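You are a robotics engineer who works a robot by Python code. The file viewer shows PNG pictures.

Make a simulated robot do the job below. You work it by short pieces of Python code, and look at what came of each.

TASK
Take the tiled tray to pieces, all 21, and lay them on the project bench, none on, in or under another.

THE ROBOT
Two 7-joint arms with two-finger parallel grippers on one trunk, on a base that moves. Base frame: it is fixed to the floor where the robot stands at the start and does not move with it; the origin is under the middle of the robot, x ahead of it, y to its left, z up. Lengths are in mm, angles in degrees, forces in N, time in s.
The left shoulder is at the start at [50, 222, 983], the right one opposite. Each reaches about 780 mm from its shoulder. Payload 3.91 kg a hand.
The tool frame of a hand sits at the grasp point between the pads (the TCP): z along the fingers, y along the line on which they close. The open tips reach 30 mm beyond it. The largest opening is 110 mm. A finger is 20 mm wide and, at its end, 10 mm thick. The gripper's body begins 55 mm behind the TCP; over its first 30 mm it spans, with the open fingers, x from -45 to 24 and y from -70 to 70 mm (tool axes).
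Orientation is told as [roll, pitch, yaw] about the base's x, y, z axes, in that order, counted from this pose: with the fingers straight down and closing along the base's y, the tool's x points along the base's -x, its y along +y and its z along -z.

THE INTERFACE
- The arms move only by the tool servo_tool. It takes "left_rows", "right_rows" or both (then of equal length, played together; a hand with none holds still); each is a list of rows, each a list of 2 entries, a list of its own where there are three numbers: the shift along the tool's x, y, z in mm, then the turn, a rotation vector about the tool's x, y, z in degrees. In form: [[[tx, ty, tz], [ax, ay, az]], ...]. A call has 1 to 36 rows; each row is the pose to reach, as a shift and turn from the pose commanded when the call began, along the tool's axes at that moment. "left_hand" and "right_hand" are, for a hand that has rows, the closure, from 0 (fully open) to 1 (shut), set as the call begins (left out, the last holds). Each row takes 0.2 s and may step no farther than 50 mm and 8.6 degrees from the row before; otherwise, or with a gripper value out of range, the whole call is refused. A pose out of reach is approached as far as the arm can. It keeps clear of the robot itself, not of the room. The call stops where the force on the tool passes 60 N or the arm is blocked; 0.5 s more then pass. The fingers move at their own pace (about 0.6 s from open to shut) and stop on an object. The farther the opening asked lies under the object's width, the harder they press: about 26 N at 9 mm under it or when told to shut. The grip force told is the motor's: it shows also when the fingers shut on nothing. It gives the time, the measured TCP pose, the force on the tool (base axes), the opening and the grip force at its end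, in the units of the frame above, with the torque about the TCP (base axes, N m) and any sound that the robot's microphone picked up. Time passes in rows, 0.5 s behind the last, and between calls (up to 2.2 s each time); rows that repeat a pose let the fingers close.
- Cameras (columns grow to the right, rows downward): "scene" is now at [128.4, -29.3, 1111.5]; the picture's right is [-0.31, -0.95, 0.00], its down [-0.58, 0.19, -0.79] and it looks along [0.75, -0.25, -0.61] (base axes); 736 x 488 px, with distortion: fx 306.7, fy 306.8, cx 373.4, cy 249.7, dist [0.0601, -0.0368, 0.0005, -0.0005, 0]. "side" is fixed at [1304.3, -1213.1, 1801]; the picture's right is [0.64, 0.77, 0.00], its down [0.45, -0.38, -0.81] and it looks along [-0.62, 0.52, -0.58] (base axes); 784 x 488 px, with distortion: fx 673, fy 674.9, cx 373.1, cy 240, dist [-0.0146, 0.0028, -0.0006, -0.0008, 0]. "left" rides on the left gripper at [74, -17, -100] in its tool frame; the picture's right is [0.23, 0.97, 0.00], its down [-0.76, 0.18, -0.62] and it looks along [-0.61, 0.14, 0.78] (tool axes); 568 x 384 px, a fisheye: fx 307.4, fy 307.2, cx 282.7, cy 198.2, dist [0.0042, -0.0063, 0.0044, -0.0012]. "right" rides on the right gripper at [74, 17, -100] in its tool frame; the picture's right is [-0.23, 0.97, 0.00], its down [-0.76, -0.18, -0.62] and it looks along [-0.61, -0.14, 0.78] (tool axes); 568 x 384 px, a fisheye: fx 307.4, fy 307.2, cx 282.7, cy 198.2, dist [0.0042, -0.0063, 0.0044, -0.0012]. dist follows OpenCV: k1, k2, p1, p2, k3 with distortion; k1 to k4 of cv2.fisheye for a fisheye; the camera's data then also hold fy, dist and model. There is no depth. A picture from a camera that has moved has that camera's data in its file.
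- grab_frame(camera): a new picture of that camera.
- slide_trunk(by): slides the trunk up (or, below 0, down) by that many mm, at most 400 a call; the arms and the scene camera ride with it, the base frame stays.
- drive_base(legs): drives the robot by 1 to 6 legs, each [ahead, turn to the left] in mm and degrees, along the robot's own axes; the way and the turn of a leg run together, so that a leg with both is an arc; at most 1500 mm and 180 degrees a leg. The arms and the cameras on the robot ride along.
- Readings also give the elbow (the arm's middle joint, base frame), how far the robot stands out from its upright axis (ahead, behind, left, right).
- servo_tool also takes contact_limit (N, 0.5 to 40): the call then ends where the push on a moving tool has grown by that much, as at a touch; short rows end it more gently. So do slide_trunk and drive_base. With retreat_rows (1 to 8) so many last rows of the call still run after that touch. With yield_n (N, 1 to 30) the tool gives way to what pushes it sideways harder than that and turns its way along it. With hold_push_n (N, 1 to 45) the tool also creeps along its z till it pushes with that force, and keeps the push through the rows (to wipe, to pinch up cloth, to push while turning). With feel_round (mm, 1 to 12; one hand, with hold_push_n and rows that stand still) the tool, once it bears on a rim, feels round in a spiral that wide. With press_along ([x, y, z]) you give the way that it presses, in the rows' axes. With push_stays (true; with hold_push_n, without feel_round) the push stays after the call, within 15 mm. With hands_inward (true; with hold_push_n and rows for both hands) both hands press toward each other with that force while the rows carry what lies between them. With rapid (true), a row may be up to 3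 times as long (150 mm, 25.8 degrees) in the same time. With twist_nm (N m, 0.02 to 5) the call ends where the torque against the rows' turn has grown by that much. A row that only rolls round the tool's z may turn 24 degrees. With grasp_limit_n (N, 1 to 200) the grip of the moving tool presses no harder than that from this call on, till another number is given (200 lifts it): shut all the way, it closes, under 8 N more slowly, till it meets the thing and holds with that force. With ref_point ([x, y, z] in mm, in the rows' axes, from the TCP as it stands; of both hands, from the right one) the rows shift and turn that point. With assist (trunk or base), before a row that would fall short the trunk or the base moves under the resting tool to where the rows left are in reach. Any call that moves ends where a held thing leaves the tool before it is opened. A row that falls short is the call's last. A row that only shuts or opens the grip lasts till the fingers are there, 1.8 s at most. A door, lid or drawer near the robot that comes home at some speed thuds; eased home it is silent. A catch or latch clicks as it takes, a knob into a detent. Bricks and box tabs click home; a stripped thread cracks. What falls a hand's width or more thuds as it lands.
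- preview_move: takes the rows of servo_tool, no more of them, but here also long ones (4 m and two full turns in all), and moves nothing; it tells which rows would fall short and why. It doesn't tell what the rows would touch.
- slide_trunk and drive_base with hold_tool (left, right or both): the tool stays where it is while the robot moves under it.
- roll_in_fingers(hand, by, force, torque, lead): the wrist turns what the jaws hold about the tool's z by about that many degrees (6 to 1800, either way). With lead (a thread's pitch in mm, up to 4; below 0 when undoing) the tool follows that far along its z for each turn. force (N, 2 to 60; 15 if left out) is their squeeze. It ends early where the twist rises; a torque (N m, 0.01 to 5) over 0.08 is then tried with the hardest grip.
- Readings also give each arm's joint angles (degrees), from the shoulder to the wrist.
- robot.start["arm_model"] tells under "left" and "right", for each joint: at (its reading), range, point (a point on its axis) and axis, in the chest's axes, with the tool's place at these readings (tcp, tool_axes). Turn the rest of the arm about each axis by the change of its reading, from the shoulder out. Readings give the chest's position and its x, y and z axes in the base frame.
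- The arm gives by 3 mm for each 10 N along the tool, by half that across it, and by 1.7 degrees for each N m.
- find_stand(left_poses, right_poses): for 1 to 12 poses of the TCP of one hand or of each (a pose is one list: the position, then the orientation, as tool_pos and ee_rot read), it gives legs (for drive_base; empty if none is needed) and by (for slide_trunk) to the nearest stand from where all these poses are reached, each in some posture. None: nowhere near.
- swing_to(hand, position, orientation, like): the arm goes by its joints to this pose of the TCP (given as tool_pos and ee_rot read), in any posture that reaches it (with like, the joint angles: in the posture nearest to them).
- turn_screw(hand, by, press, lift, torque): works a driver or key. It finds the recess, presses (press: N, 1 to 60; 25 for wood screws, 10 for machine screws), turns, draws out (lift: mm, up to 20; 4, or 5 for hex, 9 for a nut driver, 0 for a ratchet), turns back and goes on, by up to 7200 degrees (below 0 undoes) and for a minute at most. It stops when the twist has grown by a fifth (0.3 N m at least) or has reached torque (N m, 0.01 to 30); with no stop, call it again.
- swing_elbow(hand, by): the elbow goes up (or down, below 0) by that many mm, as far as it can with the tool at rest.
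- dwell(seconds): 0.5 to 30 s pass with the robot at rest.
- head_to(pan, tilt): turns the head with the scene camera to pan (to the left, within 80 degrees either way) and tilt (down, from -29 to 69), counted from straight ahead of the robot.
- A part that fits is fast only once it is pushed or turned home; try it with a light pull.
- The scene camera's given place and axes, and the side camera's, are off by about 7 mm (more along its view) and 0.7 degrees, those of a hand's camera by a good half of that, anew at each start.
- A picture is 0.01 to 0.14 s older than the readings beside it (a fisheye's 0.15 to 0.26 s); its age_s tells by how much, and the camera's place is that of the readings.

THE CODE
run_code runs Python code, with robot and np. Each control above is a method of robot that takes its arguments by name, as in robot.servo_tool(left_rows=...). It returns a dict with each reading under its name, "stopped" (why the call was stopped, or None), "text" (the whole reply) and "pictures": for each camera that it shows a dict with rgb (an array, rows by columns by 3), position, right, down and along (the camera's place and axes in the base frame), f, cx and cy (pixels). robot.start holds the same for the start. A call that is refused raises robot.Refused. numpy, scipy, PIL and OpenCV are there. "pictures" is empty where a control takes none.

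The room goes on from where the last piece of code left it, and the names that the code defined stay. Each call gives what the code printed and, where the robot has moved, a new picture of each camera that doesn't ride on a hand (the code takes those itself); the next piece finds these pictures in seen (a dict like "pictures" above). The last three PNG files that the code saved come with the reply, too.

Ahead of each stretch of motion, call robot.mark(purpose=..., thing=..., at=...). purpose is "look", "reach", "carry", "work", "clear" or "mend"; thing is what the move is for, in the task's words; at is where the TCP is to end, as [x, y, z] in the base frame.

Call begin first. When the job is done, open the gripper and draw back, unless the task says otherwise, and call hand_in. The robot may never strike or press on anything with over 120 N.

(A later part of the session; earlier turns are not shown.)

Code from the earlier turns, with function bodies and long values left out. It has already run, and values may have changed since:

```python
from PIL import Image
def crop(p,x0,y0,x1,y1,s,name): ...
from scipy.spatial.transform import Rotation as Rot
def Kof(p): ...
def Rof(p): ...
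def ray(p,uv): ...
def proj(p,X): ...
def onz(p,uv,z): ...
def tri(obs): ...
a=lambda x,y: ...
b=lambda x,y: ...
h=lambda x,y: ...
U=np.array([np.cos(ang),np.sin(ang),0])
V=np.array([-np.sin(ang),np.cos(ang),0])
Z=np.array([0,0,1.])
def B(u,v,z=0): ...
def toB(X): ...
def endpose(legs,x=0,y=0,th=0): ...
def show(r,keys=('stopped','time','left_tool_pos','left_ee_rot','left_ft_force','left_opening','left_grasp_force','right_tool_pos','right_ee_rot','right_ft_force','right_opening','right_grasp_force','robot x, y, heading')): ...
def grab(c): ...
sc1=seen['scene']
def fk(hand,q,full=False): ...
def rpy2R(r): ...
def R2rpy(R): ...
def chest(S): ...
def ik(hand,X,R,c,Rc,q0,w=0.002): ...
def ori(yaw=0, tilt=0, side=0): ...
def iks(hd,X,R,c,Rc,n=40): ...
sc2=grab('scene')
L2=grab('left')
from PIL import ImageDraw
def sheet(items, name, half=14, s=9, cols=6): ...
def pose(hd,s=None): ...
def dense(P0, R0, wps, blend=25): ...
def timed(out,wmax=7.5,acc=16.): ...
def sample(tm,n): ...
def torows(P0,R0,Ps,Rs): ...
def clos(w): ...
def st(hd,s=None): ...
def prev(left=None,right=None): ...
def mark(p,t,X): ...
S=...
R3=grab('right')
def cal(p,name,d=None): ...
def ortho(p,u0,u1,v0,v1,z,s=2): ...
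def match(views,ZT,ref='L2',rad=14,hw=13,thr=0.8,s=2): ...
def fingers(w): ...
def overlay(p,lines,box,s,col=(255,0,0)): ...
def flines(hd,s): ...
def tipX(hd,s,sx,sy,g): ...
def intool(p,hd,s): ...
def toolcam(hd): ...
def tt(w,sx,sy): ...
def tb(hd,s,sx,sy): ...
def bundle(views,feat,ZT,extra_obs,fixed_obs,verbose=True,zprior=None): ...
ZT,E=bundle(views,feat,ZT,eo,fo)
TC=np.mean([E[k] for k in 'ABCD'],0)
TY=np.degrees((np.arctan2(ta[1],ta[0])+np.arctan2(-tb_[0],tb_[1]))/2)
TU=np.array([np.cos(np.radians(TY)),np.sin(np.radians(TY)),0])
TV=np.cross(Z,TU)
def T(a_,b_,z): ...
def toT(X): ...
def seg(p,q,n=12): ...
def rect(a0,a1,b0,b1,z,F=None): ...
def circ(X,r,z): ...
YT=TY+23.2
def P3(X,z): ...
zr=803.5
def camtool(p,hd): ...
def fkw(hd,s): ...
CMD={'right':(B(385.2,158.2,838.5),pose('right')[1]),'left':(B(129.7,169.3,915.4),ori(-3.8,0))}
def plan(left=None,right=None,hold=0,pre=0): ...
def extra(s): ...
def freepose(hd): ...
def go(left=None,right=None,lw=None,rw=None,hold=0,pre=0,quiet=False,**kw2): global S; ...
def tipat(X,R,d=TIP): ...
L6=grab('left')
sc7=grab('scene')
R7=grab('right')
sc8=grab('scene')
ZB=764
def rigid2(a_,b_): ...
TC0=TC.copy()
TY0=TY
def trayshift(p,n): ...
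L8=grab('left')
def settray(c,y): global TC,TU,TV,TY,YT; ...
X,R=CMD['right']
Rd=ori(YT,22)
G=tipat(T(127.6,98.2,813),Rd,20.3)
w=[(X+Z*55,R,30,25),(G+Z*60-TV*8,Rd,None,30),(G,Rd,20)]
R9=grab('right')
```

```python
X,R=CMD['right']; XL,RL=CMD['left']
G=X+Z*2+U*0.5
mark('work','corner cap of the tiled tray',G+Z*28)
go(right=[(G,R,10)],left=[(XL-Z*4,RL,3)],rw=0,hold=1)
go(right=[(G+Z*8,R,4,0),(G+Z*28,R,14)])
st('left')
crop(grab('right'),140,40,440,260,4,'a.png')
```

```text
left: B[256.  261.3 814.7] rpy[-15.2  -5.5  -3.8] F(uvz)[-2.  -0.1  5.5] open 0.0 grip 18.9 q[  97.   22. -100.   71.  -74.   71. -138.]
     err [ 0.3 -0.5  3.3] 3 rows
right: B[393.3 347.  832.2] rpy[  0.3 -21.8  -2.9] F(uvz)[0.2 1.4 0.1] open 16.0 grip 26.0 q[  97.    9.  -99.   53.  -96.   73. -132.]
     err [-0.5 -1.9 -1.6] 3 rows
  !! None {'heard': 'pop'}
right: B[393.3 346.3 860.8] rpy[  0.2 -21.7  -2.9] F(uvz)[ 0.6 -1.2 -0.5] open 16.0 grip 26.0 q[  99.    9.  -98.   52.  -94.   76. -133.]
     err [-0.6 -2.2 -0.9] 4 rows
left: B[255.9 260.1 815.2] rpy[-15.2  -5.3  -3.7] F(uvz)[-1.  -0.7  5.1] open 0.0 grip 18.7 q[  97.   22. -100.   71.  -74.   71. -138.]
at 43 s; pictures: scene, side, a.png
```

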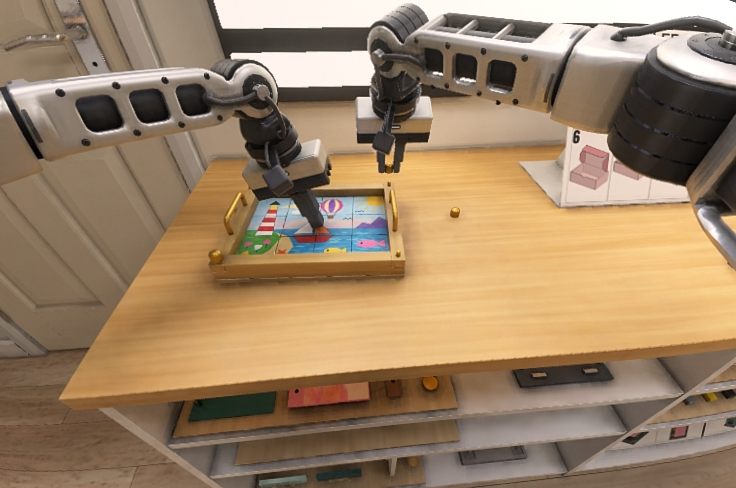

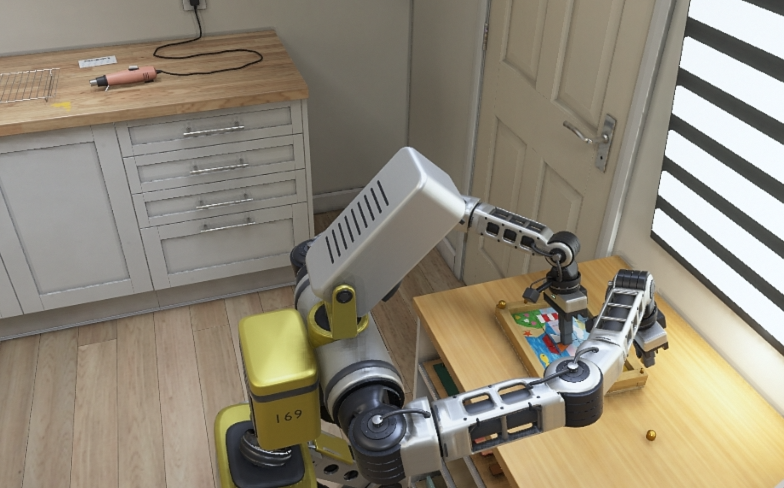

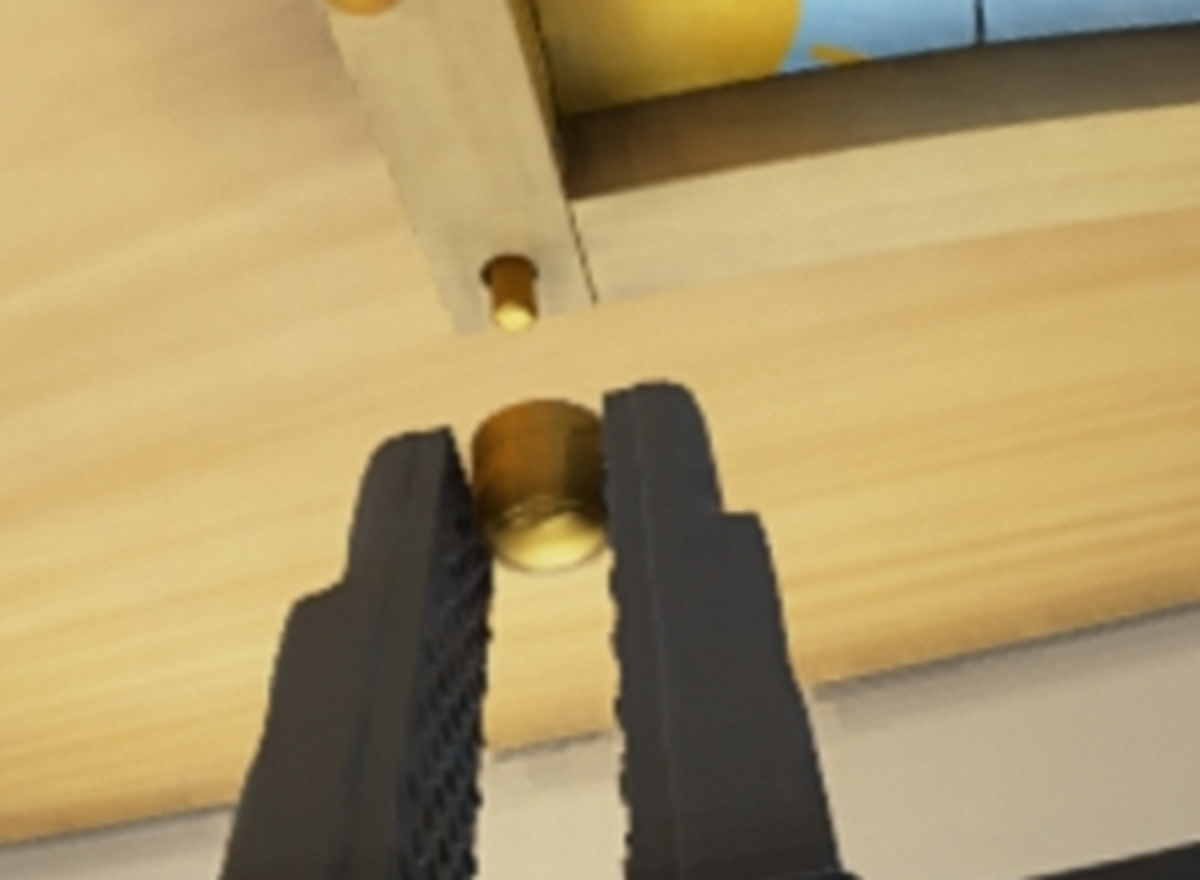

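```python
def rebias(hd,f=1.):
    X,R=CMD[hd]; CMD[hd]=(X+f*(freepose(hd)[0]-X),R)
rebias('right')
X,R=CMD['right']
G=B(478,325,792.3)
mark('carry','corner cap of the tiled tray',G)
go(right=[(B(440,338,862),R,None,30),(G+Z*25,R,None,20),(G,R,10)])
def ona(p,uv,a0):
    d=ray(p,uv);o=np.array(p['position']); t=(a0-(o-TC)@TU)/(d@TU); return toT(o+d*t)
pc=cal(L6,'left')
for uv in [h(66,160),h(92,280),h(118,345),h(140,95),h(178,326)]: print(ona(pc,uv,127.6))
pc=cal(R3,'right')
for uv in [h(1132,270),h(1118,335),h(1102,392)]: print(ona(pc,uv,-127.6))
L9=grab('left'); trayshift(L9,'left'); trayshift(grab('scene'),'scene')
```

```text
right: B[477.5 326.2 793.8] rpy[  0.2 -21.9  -2.9] F(uvz)[-0.7 -0.5  0. ] open 16.0 grip 26.2 q[  94.   26. -101.   70. -100.   68. -130.]
     err [-0.4  1.3  1.5] 6 rows
[127.6 -31.4 835.4]
[127.6   4.1 836.1]
[127.6  28.8 834. ]
[127.6 -39.2 808.3]
[127.6  39.4 808.6]
[-127.6  -38.7  826.1]
[-127.6   -2.9  828.4]
[-127.6   32.6  830.1]
left 12 shift uv [0.7 2.6] rot 0.59 res 1.07
scene 12 shift uv [1.8 1.2] rot 0.58 res 0.32
at 44 s; pictures: scene, side
```

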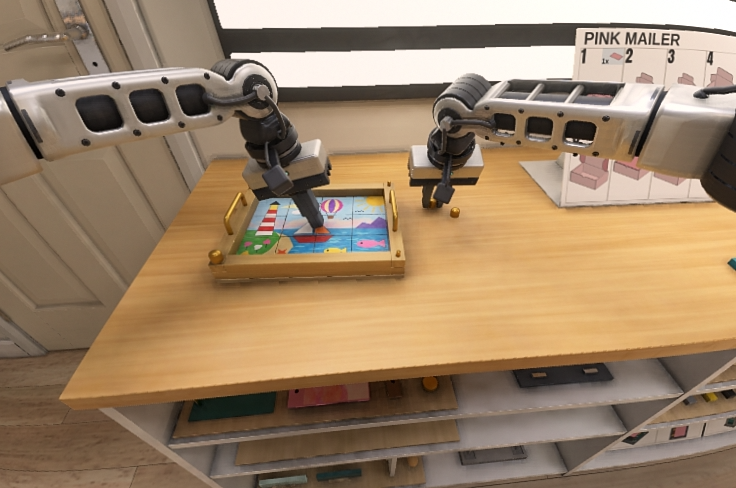

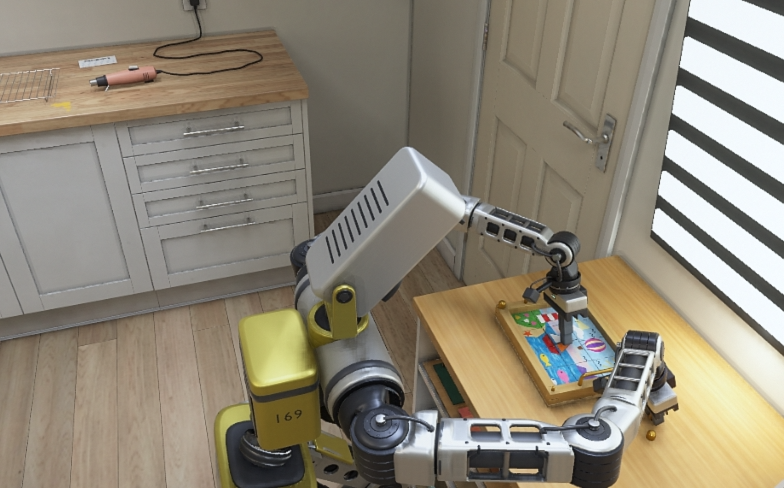

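```python
settray(TC0+U*1.2+V*1.8,TY0+0.62)
X,R=CMD['right']
Rv=ori(YT,0); G=T(127.6,0,845)
w=[(X+Z*70-V*10,R,32,30),(G+Z*42+TU*6,Rv,None,18),(G,Rv,16)]
mark('reach','end rail of the tiled tray',G)
go(right=w,rw=30,pre=2)
R10=grab('right')
overlay(cal(R10,'right'),[seg(T(127.6,-35,832),T(127.6,35,832)),T(127.6,-98.2,804.5),T(127.6,98.2,804.5),rect(-137.2,137.2,-107.7,107.7,804.5)],(100,0,500,290),3).save('a.png')
crop(grab('scene'),330,130,500,290,6,'b.png')
```

```text
right: B[388.5 260.5 846.1] rpy[ 0.1  0.2 -2.8] F(uvz)[-0.5 -0.2  0.6] open 30.0 grip 0.0 q[  99.   12.  -96.   59.  -80.   91. -130.]
     err [-0.9  2.3  0.9] 10 rows
at 47 s; pictures: scene, side, a.png, b.png
```

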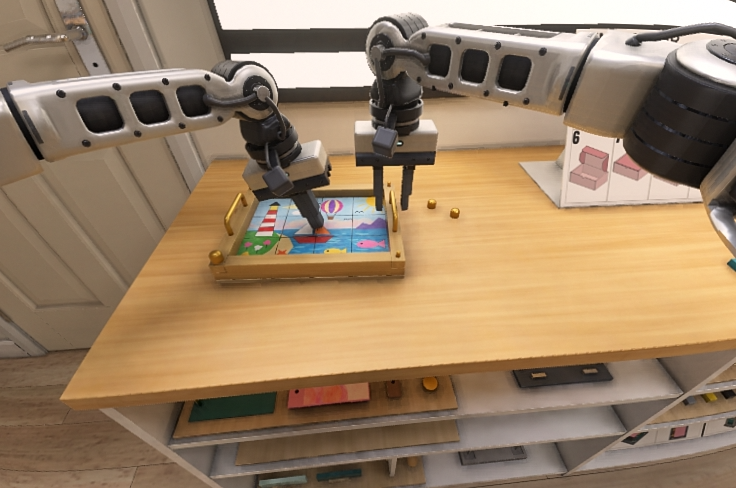

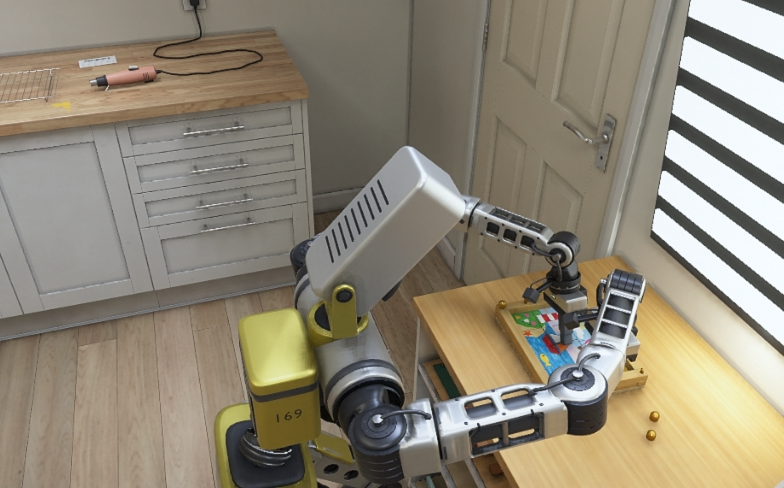

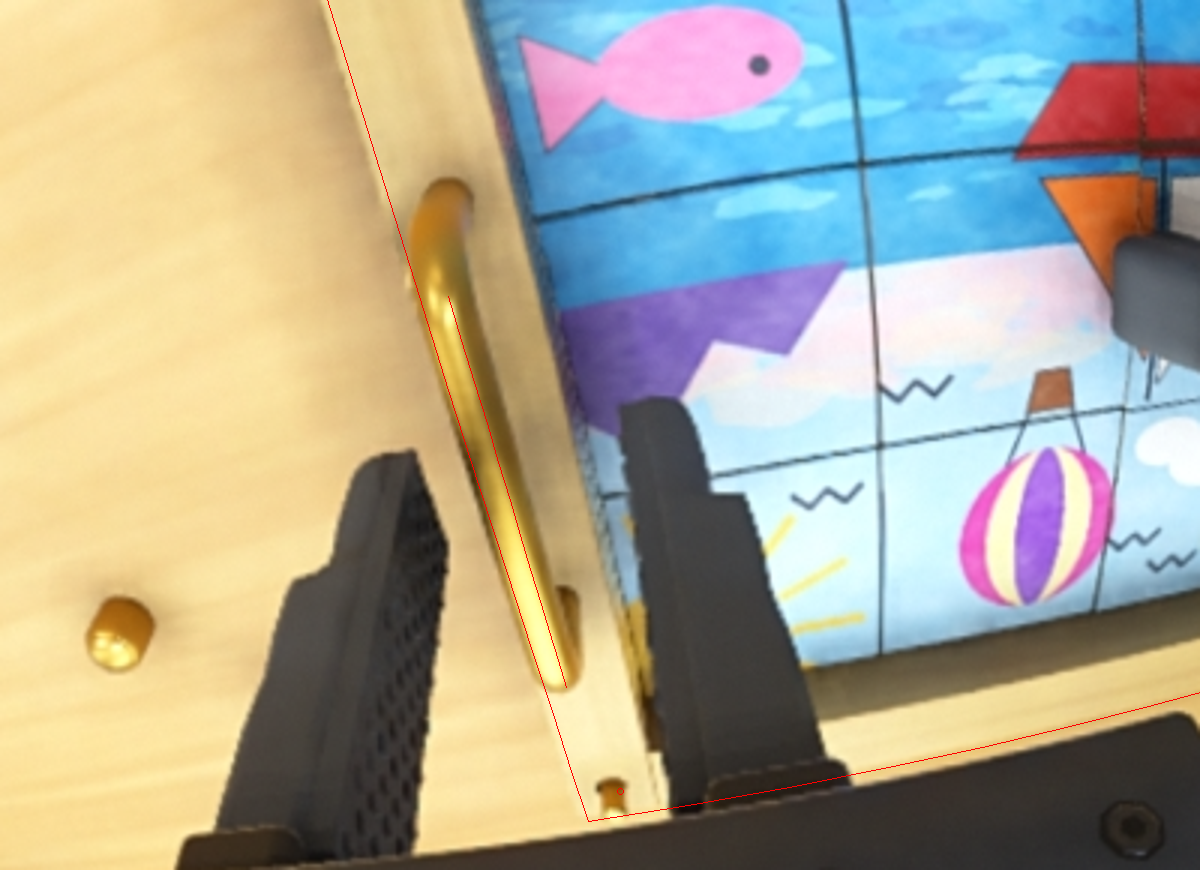

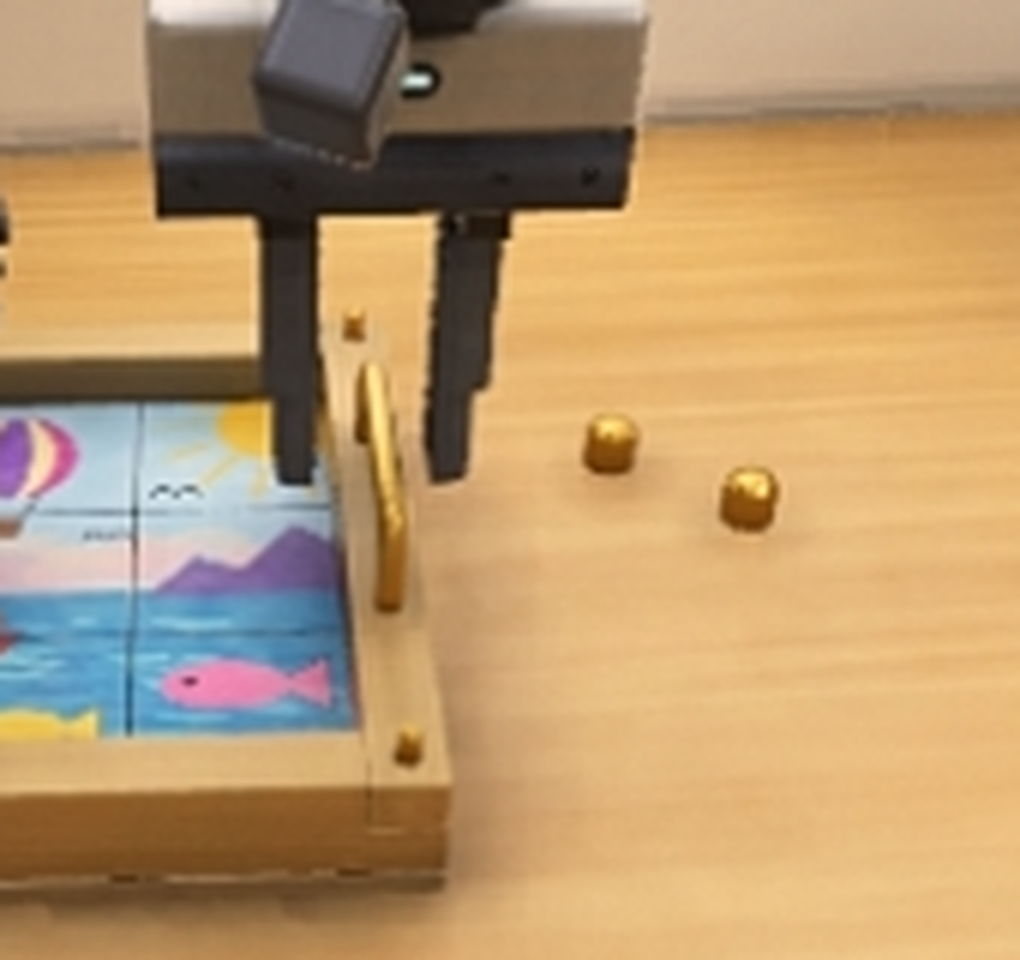

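```python
X,R=CMD['right']; G=X+TU*1.2-TV*1
mark('work','end rail of the tiled tray',G+Z*45)
go(right=[(G,R,10)],rw=0,hold=1)
ZG=pose('right')[0][2]
go(right=[(G+Z*45,R,5)],contact_limit=14)
print(S['right_wrist_torque']); st('left')
crop(grab('scene'),330,130,500,290,6,'b.png'); crop(grab('left'),0,0,568,384,2,'a.png')
```

```text
right: B[389.3 259.  846. ] rpy[ 0.1  0.1 -2.8] F(uvz)[ 0.1 -0.1  0.4] open 7.0 grip 26.1 q[  99.   12.  -96.   59.  -80.   91. -130.]
     err [-1.3  1.8  0.9] 2 rows
right: B[389.9 260.9 892. ] rpy[ 0.1  0.2 -2.8] F(uvz)[-0.6  0.7 -1.3] open 7.0 grip 26.0 q[ 103.   11.  -94.   56.  -78.   96. -132.]
     err [-0.6  3.6  2.4] 9 rows
[0.01, 0.01, -0.01]
left: B[255.9 260.1 815.2] rpy[-15.3  -5.3  -3.8] F(uvz)[-0.7 -0.1  5.5] open 0.0 grip 19.1 q[  97.   22. -100.   71.  -74.   71. -138.]
at 50 s; pictures: scene, side, b.png, a.png
```

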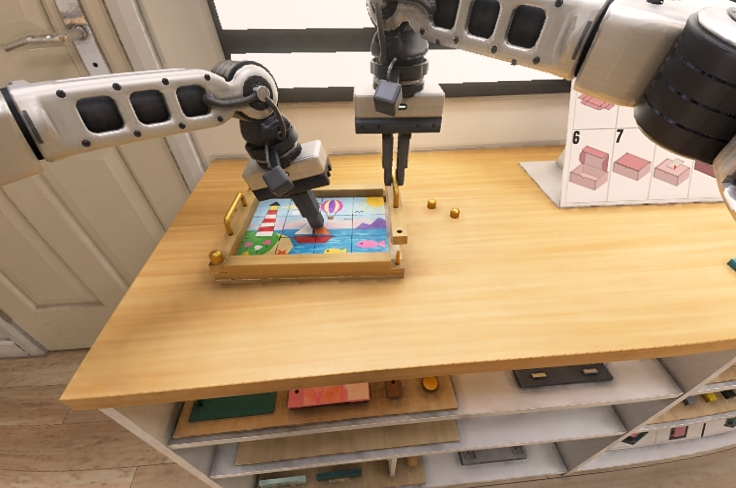

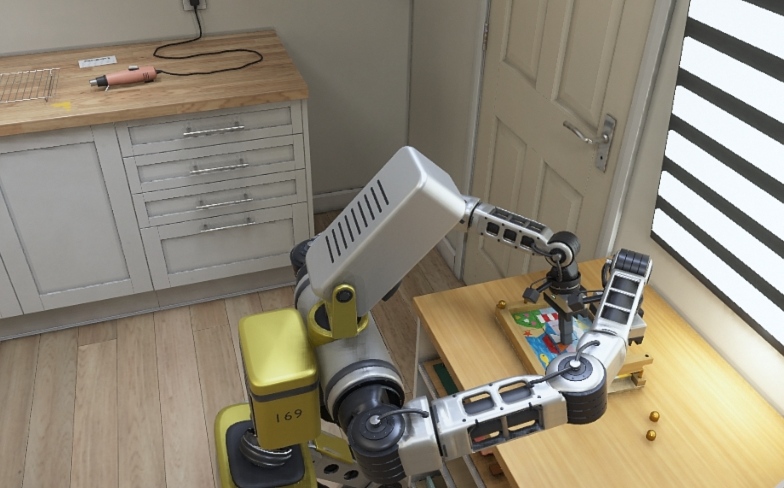

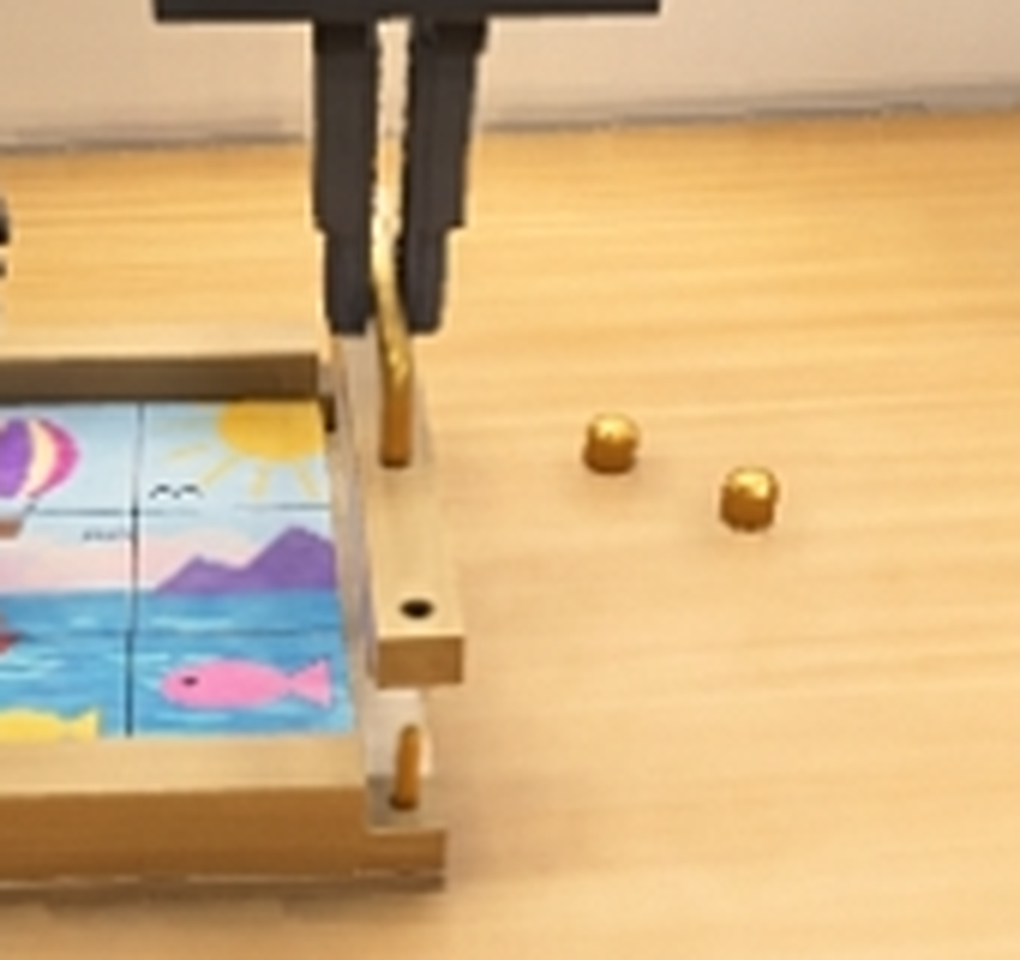

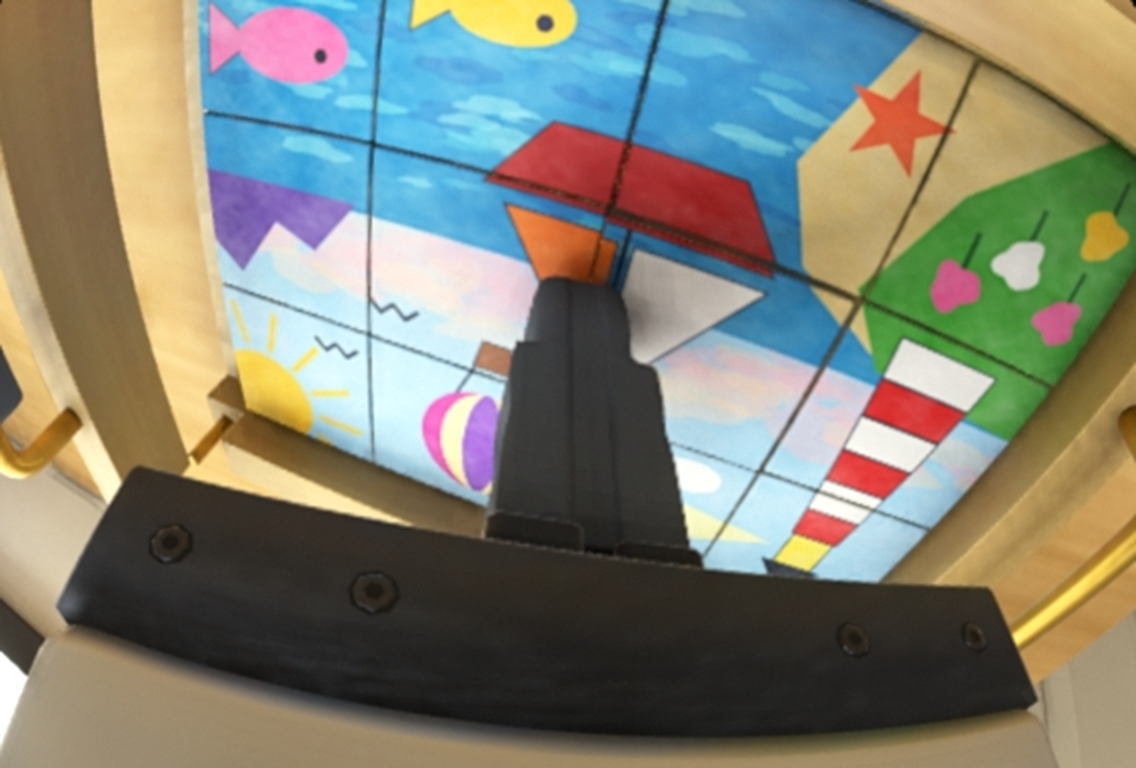

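```python
def gridmap(p,u0,u1,v0,v1,z,s,step=50):
    im=Image.fromarray(ortho(p,u0,u1,v0,v1,z,s)); d=ImageDraw.Draw(im,'RGBA')
    for u in range(int(np.ceil(u0/step)*step),int(u1),step): d.line([((u-u0)*s,0),((u-u0)*s,im.size[1])],fill=(0,0,255,60)); d.text(((u-u0)*s+2,2),str(u),fill=(0,0,255))
    for v in range(int(np.ceil(v0/step)*step),int(v1),step): d.line([(0,(v1-v)*s),(im.size[0],(v1-v)*s)],fill=(0,0,255,60)); d.text((2,(v1-v)*s+2),str(v),fill=(0,0,255))
    return im
gridmap(cal(sc1,'scene'),-50,1150,-20,600,ZB,1.3).save('a.png')
gridmap(cal(seen['scene'],'scene'),-50,1150,-20,600,ZB,1.3).save('b.png')
pc=cal(sc7,'scene')
def onb(p,uv,b0):
    d=ray(p,uv);o=np.array(p['position']); t=(b0-(o-TC)@TV)/(d@TV); return toT(o+d*t)
for y in (718,775,830,858): print(onb(pc,(330+585/8-.5,170+y/8-.5),-107.7))
```

```text
[ 134.8 -107.7  804.2]
[ 135.7 -107.7  789.7]
[ 136.6 -107.7  775.2]
[ 137.  -107.7  767.5]
at 50 s; pictures: a.png, b.png
```

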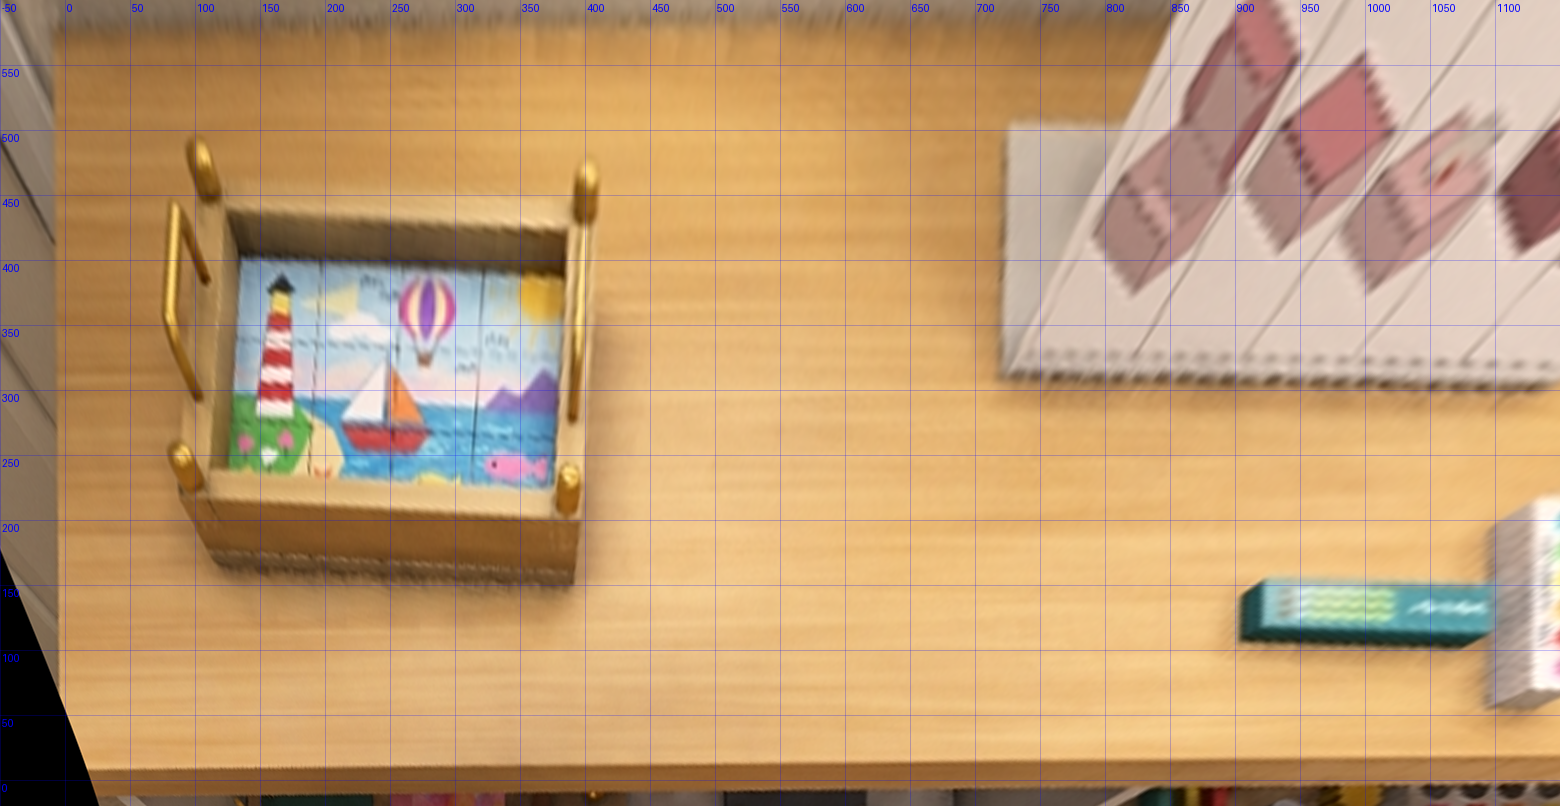

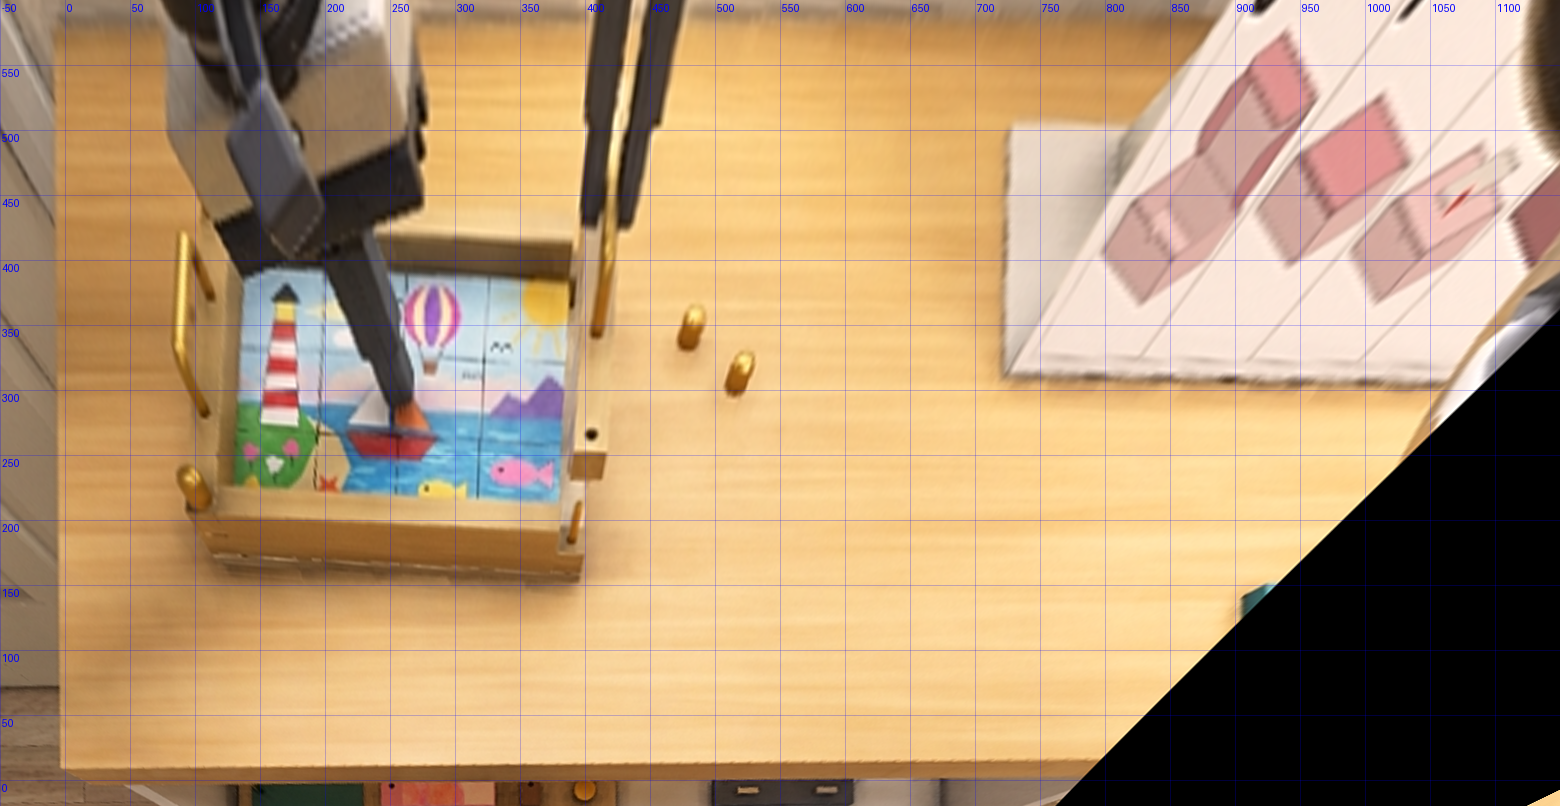

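```python
cN,RcN=chest(S); qR=np.array(S['right_joint angles']); qL=np.array(S['left_joint angles'])
def chk(hd,X,R,turn=0,lab=''):
    Rc=Rot.from_euler('z',turn,degrees=True).as_matrix()@RcN
    q,e,er=ik(hd,X,R,cN,Rc,qR if hd=='right' else qL); print(hd,lab,toB(X),'turn',turn,q.round(),round(e,1),round(er,1))
chk('right',B(830,158,836),ori(YT)); chk('right',B(830,158,836),ori(-12))
for turn in (12,18):
    for yaw in (90,):
        for tilt in (0,15,25): chk('right',T(0,98,860),ori(YT+yaw,tilt),turn,f'far rail tilt{tilt}')
    chk('right',T(-88,45,803),ori(YT,0),turn,'tile'); chk('right',T(-88,45,803),ori(YT,12),turn,'tile t12')
    chk('right',T(-29,95,803),ori(YT,15),turn,'push')
    for u,v in ((730,220),(730,70),(480,70)): chk('right',B(u,v,792),ori(YT),turn,'place')
    chk('right',B(265,55,805),ori(YT+90,0),turn,'rail place')
    chk('right',B(265,55,805),ori(YT+90,20),turn,'rail place')
for tilt in (0,-15,-30): chk('left',T(0,98,860),ori(YT+90,tilt),0,f'far rail tilt{tilt}')
```

```text
right  [830. 158. 836.] turn 0 [  97.   72.  -92.   77.  -90.   95. -171.] 10.4 2.1
right  [830. 158. 836.] turn 0 [ 102.   71.  -99.   73.  -87.   94. -167.] 0.0 0.0
right far rail tilt0 [266.8 362.4 860. ] turn 12 [ 107.   16. -110.   82.  -90.   71. -171.] 110.3 26.9
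right far rail tilt15 [266.8 362.4 860. ] turn 12 [ 109.   21. -115.   86.  -90.   53. -171.] 96.3 26.0
right far rail tilt25 [266.8 362.4 860. ] turn 12 [ 111.   24. -120.   89.  -90.   40. -171.] 88.7 25.3
right tile [176.3 313.9 803. ] turn 12 [  92.  -19. -112.    8.  -67.   86. -139.] 23.9 2.9
right tile t12 [176.3 313.9 803. ] turn 12 [  92.  -21. -113.    8.  -74.   80. -136.] 1.8 0.2
right push [237.7 360.9 803. ] turn 12 [  91.  -14. -104.    8.  -84.   77. -142.] 0.2 0.0
right place [730. 220. 792.] turn 12 [  98.   78. -100.   83.  -88.   88. -161.] 0.0 0.0
right place [730.  70. 792.] turn 12 [  97.  107.  -96.  118.  -91.   92. -154.] 0.0 0.0
right place [480.  70. 792.] turn 12 [  98.   66. -100.  133.  -89.   86.  -99.] 0.0 0.0
right rail place [265.  55. 805.] turn 12 [  96.   20.  -94.  111.  -85.   86. -165.] 0.0 0.0
right rail place [265.  55. 805.] turn 12 [  92.   33.  -92.  122.  -94.   69. -165.] 0.0 0.0
right far rail tilt0 [266.8 362.4 860. ] turn 18 [ 107.   24. -110.   85.  -90.   74. -171.] 103.3 24.9
right far rail tilt15 [266.8 362.4 860. ] turn 18 [ 110.   29. -115.   90.  -90.   56. -171.] 90.3 24.3
right far rail tilt25 [266.8 362.4 860. ] turn 18 [ 113.   32. -122.   93.  -90.   42. -171.] 83.2 23.7
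right tile [176.3 313.9 803. ] turn 18 [  92.  -13. -111.    8.  -68.   88. -139.] 7.0 0.8
right tile t12 [176.3 313.9 803. ] turn 18 [  94.   -1. -101.   39.  -89.   80. -120.] 0.0 0.0
right push [237.7 360.9 803. ] turn 18 [  94.    7. -102.   40.  -91.   77. -125.] 0.0 0.0
right place [730. 220. 792.] turn 18 [  98.   89.  -99.   87.  -90.   89. -161.] 0.0 0.0
right place [730.  70. 792.] turn 18 [  96.  118.  -94.  120.  -92.   92. -157.] 0.0 0.0
right place [480.  70. 792.] turn 18 [  98.   76. -100.  138.  -90.   87.  -98.] 0.0 0.0
right rail place [265.  55. 805.] turn 18 [  96.   27.  -95.  117.  -86.   86. -160.] 0.0 0.0
right rail place [265.  55. 805.] turn 18 [  92.   41.  -93.  128.  -96.   69. -161.] 0.0 0.0
left far rail tilt0 [266.8 362.4 860. ] turn 0 [  99.  -12. -127.    8.  -50.   90.  -74.] 31.1 3.8
left far rail tilt-15 [266.8 362.4 860. ] turn 0 [  98.   -8. -124.    8.  -40.   87.  -78.] 24.2 2.9
left far rail tilt-30 [266.8 362.4 860. ] turn 0 [  96.   -3. -120.    8.  -30.   85.  -83.] 19.6 2.4
at 50 s; pictures: none, as the robot has not moved
```

```python
for turn in (12,16,20):
    for tilt in (0,-15,-25): chk('right',T(0,98,865),ori(YT-90,tilt),turn,f'far rail tilt{tilt}')
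    chk('right',B(265,55,805),ori(YT-90,0),turn,'rail place')
X,R=CMD['right']
for yaw in (-5,-9,-13):
    G=B(825,150,836); Rp=ori(yaw)
    prev(right=[(B(450,235,893),R,None,60),(G+Z*40-U*25,Rp,None,30),(G,Rp,14)])
```

```text
right far rail tilt0 [266.8 362.4 865. ] turn 12 [  98.   -9. -112.    8.  -66.   92.  -59.] 24.9 3.0
right far rail tilt-15 [266.8 362.4 865. ] turn 12 [  98.   -5. -111.    8.  -55.   87.  -62.] 9.3 1.1
right far rail tilt-25 [266.8 362.4 865. ] turn 12 [ 95.  -2. -89.   8. -67.  85. -65.] 0.1 0.0
right rail place [265.  55. 805.] turn 12 [ 105.   19. -103.  111.  -80.   77.   14.] 0.0 0.0
right far rail tilt0 [266.8 362.4 865. ] turn 16 [  98.   -5. -110.    8.  -68.   94.  -59.] 13.6 1.6
right far rail tilt-15 [266.8 362.4 865. ] turn 16 [ 97.   5. -92.  19. -74.  87. -57.] 0.0 0.0
right far rail tilt-25 [266.8 362.4 865. ] turn 16 [ 95.  15. -91.  34. -68.  79. -53.] 0.0 0.0
right rail place [265.  55. 805.] turn 16 [ 105.   24. -103.  115.  -81.   78.   17.] 0.0 0.0
right far rail tilt0 [266.8 362.4 865. ] turn 20 [  98.   -1. -107.    8.  -72.   95.  -59.] 2.4 0.3
right far rail tilt-15 [266.8 362.4 865. ] turn 20 [ 98.  17. -95.  37. -72.  85. -48.] 0.0 0.0
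right far rail tilt-25 [266.8 362.4 865. ] turn 20 [ 96.  25. -93.  45. -67.  77. -48.] 0.0 0.0
right rail place [265.  55. 805.] turn 20 [ 104.   29. -103.  118.  -82.   79.   20.] 0.0 0.0
15 rows: every row is in reach
15 rows: every row is in reach
15 rows: every row is in reach
at 50 s; pictures: scene, side
```

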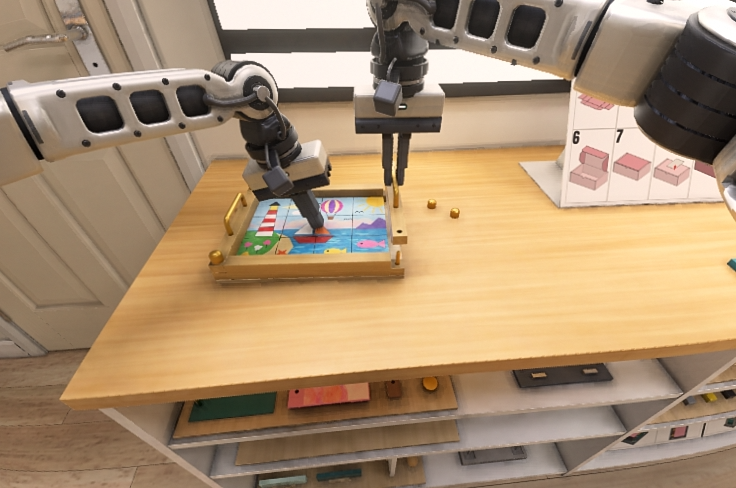

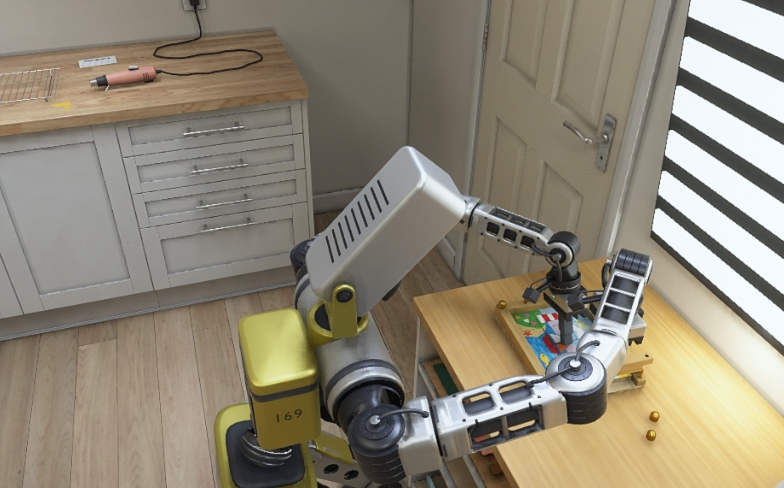

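```python
rebias('right',0.6)
X,R=CMD['right']
G=B(828,152,835); Rp=ori(-9)
mark('carry','end rail of the tiled tray',G)
go(right=[(B(450,235,895),R,None,60),(G+Z*40-U*15,Rp,None,25),(G,Rp,10)],hold=1)
print(S['right_wrist_torque'])
crop(grab('right'),0,0,568,384,2,'a.png')
```

```text
right: B[827.1 151.3 835.4] rpy[ 0.1  0.  -9.1] F(uvz)[0.6 1.9 2.2] open 7.0 grip 25.8 q[ 101.   72.  -96.   75.  -88.   94. -168.]
     err [-1.  -1.  -0.3] 16 rows
[-0.07, 0.07, -0.04]
at 54 s; pictures: scene, side, a.png
```

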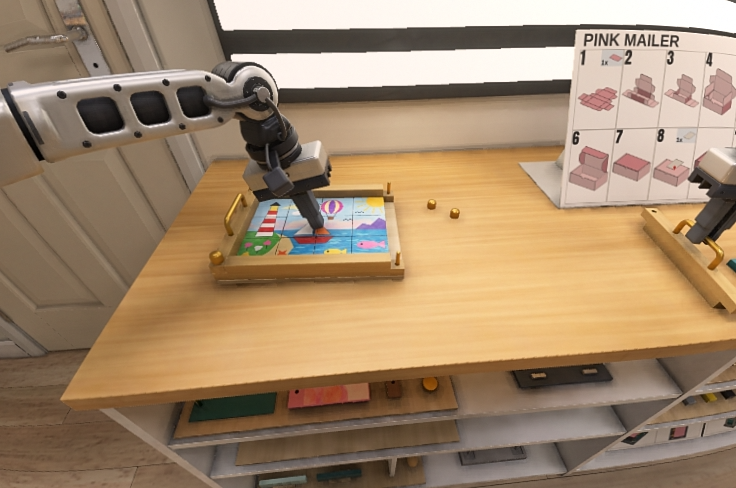

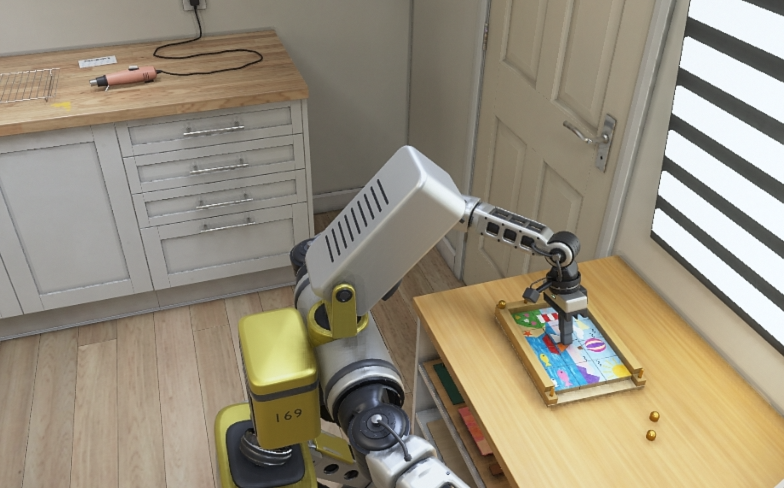

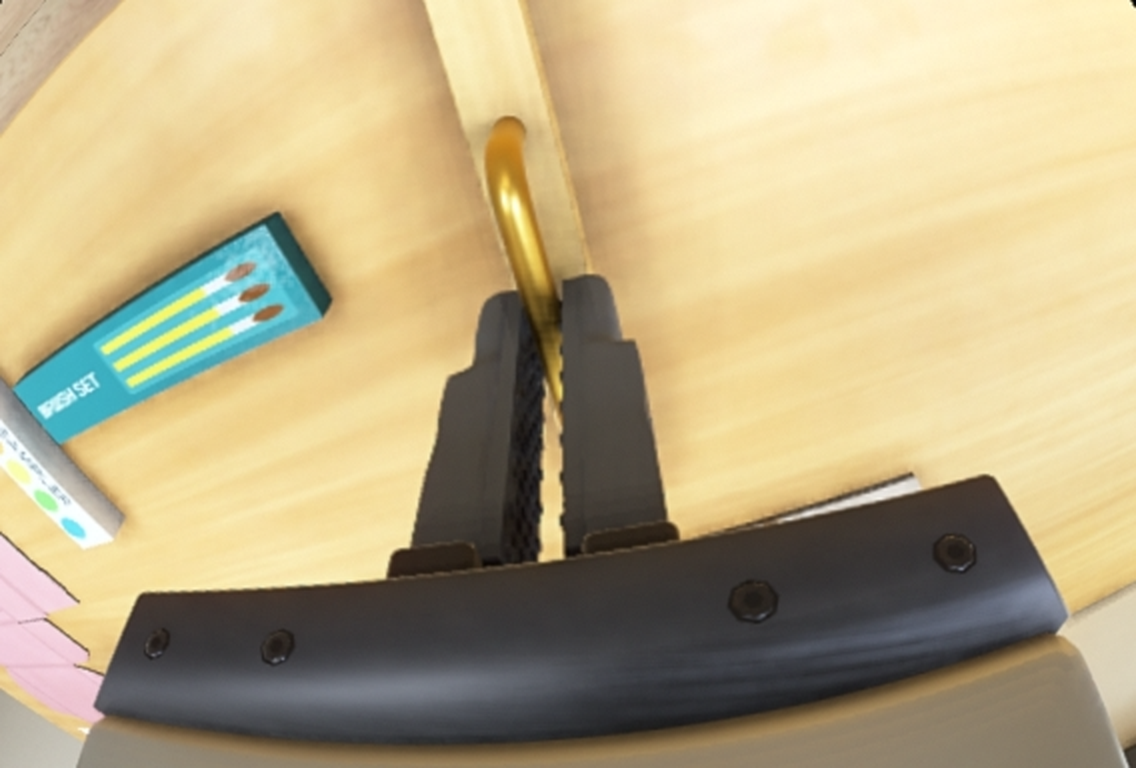

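```python
CMD['left']=freepose('left')
X,R=CMD['right']; XL,RL=CMD['left']
Rr=ori(YT,8,15); Xp=T(0,0,0)
Rv=ori(YT,0); GA=T(-127.6,-98.2,833)
wr=[(X+Z*55,R,30,25),(B(450,215,905),ori(YT,4,8),None,60),(tipat(Xp+Z*835+TU*10,Rr),Rr)]
wl=[(XL+Z*62-TU*8,RL,None,35),(GA+Z*45+TV*6,Rv,None,15),(GA+Z*25,Rv)]
prev(left=wl,right=wr)
mark('reach','corner cap of the tiled tray',wl[-1][0])
go(left=wl,right=wr,lw=32,rw=26,pre=2)
L11=grab('left')
overlay(cal(L11,'left'),[circ(T(-127.6,-98.2,0),8,z) for z in (804.5,818)],(130,30,430,260),4).save('a.png')
```

```text
17 rows: every row is in reach
left: B[128.5 174.2 854.7] rpy[-0.3 -0.2 -3. ] F(uvz)[-0.5  0.2 -0.5] open 32.0 grip 0.1 q[ 109.   42. -104.   96.  -76.   87. -131.]
     err [-1.1  1.4 -3.2] 19 rows
right: B[279.5 259.  855.9] rpy[15.2 -7.8 -3. ] F(uvz)[ 0.6 -0.7 -0.8] open 26.2 grip 0.2 q[  96.    6.  -89.   61.  -84.   77. -122.]
     err [ 1.2 -1.3 -2.4] 19 rows
at 59 s; pictures: scene, side, a.png
```

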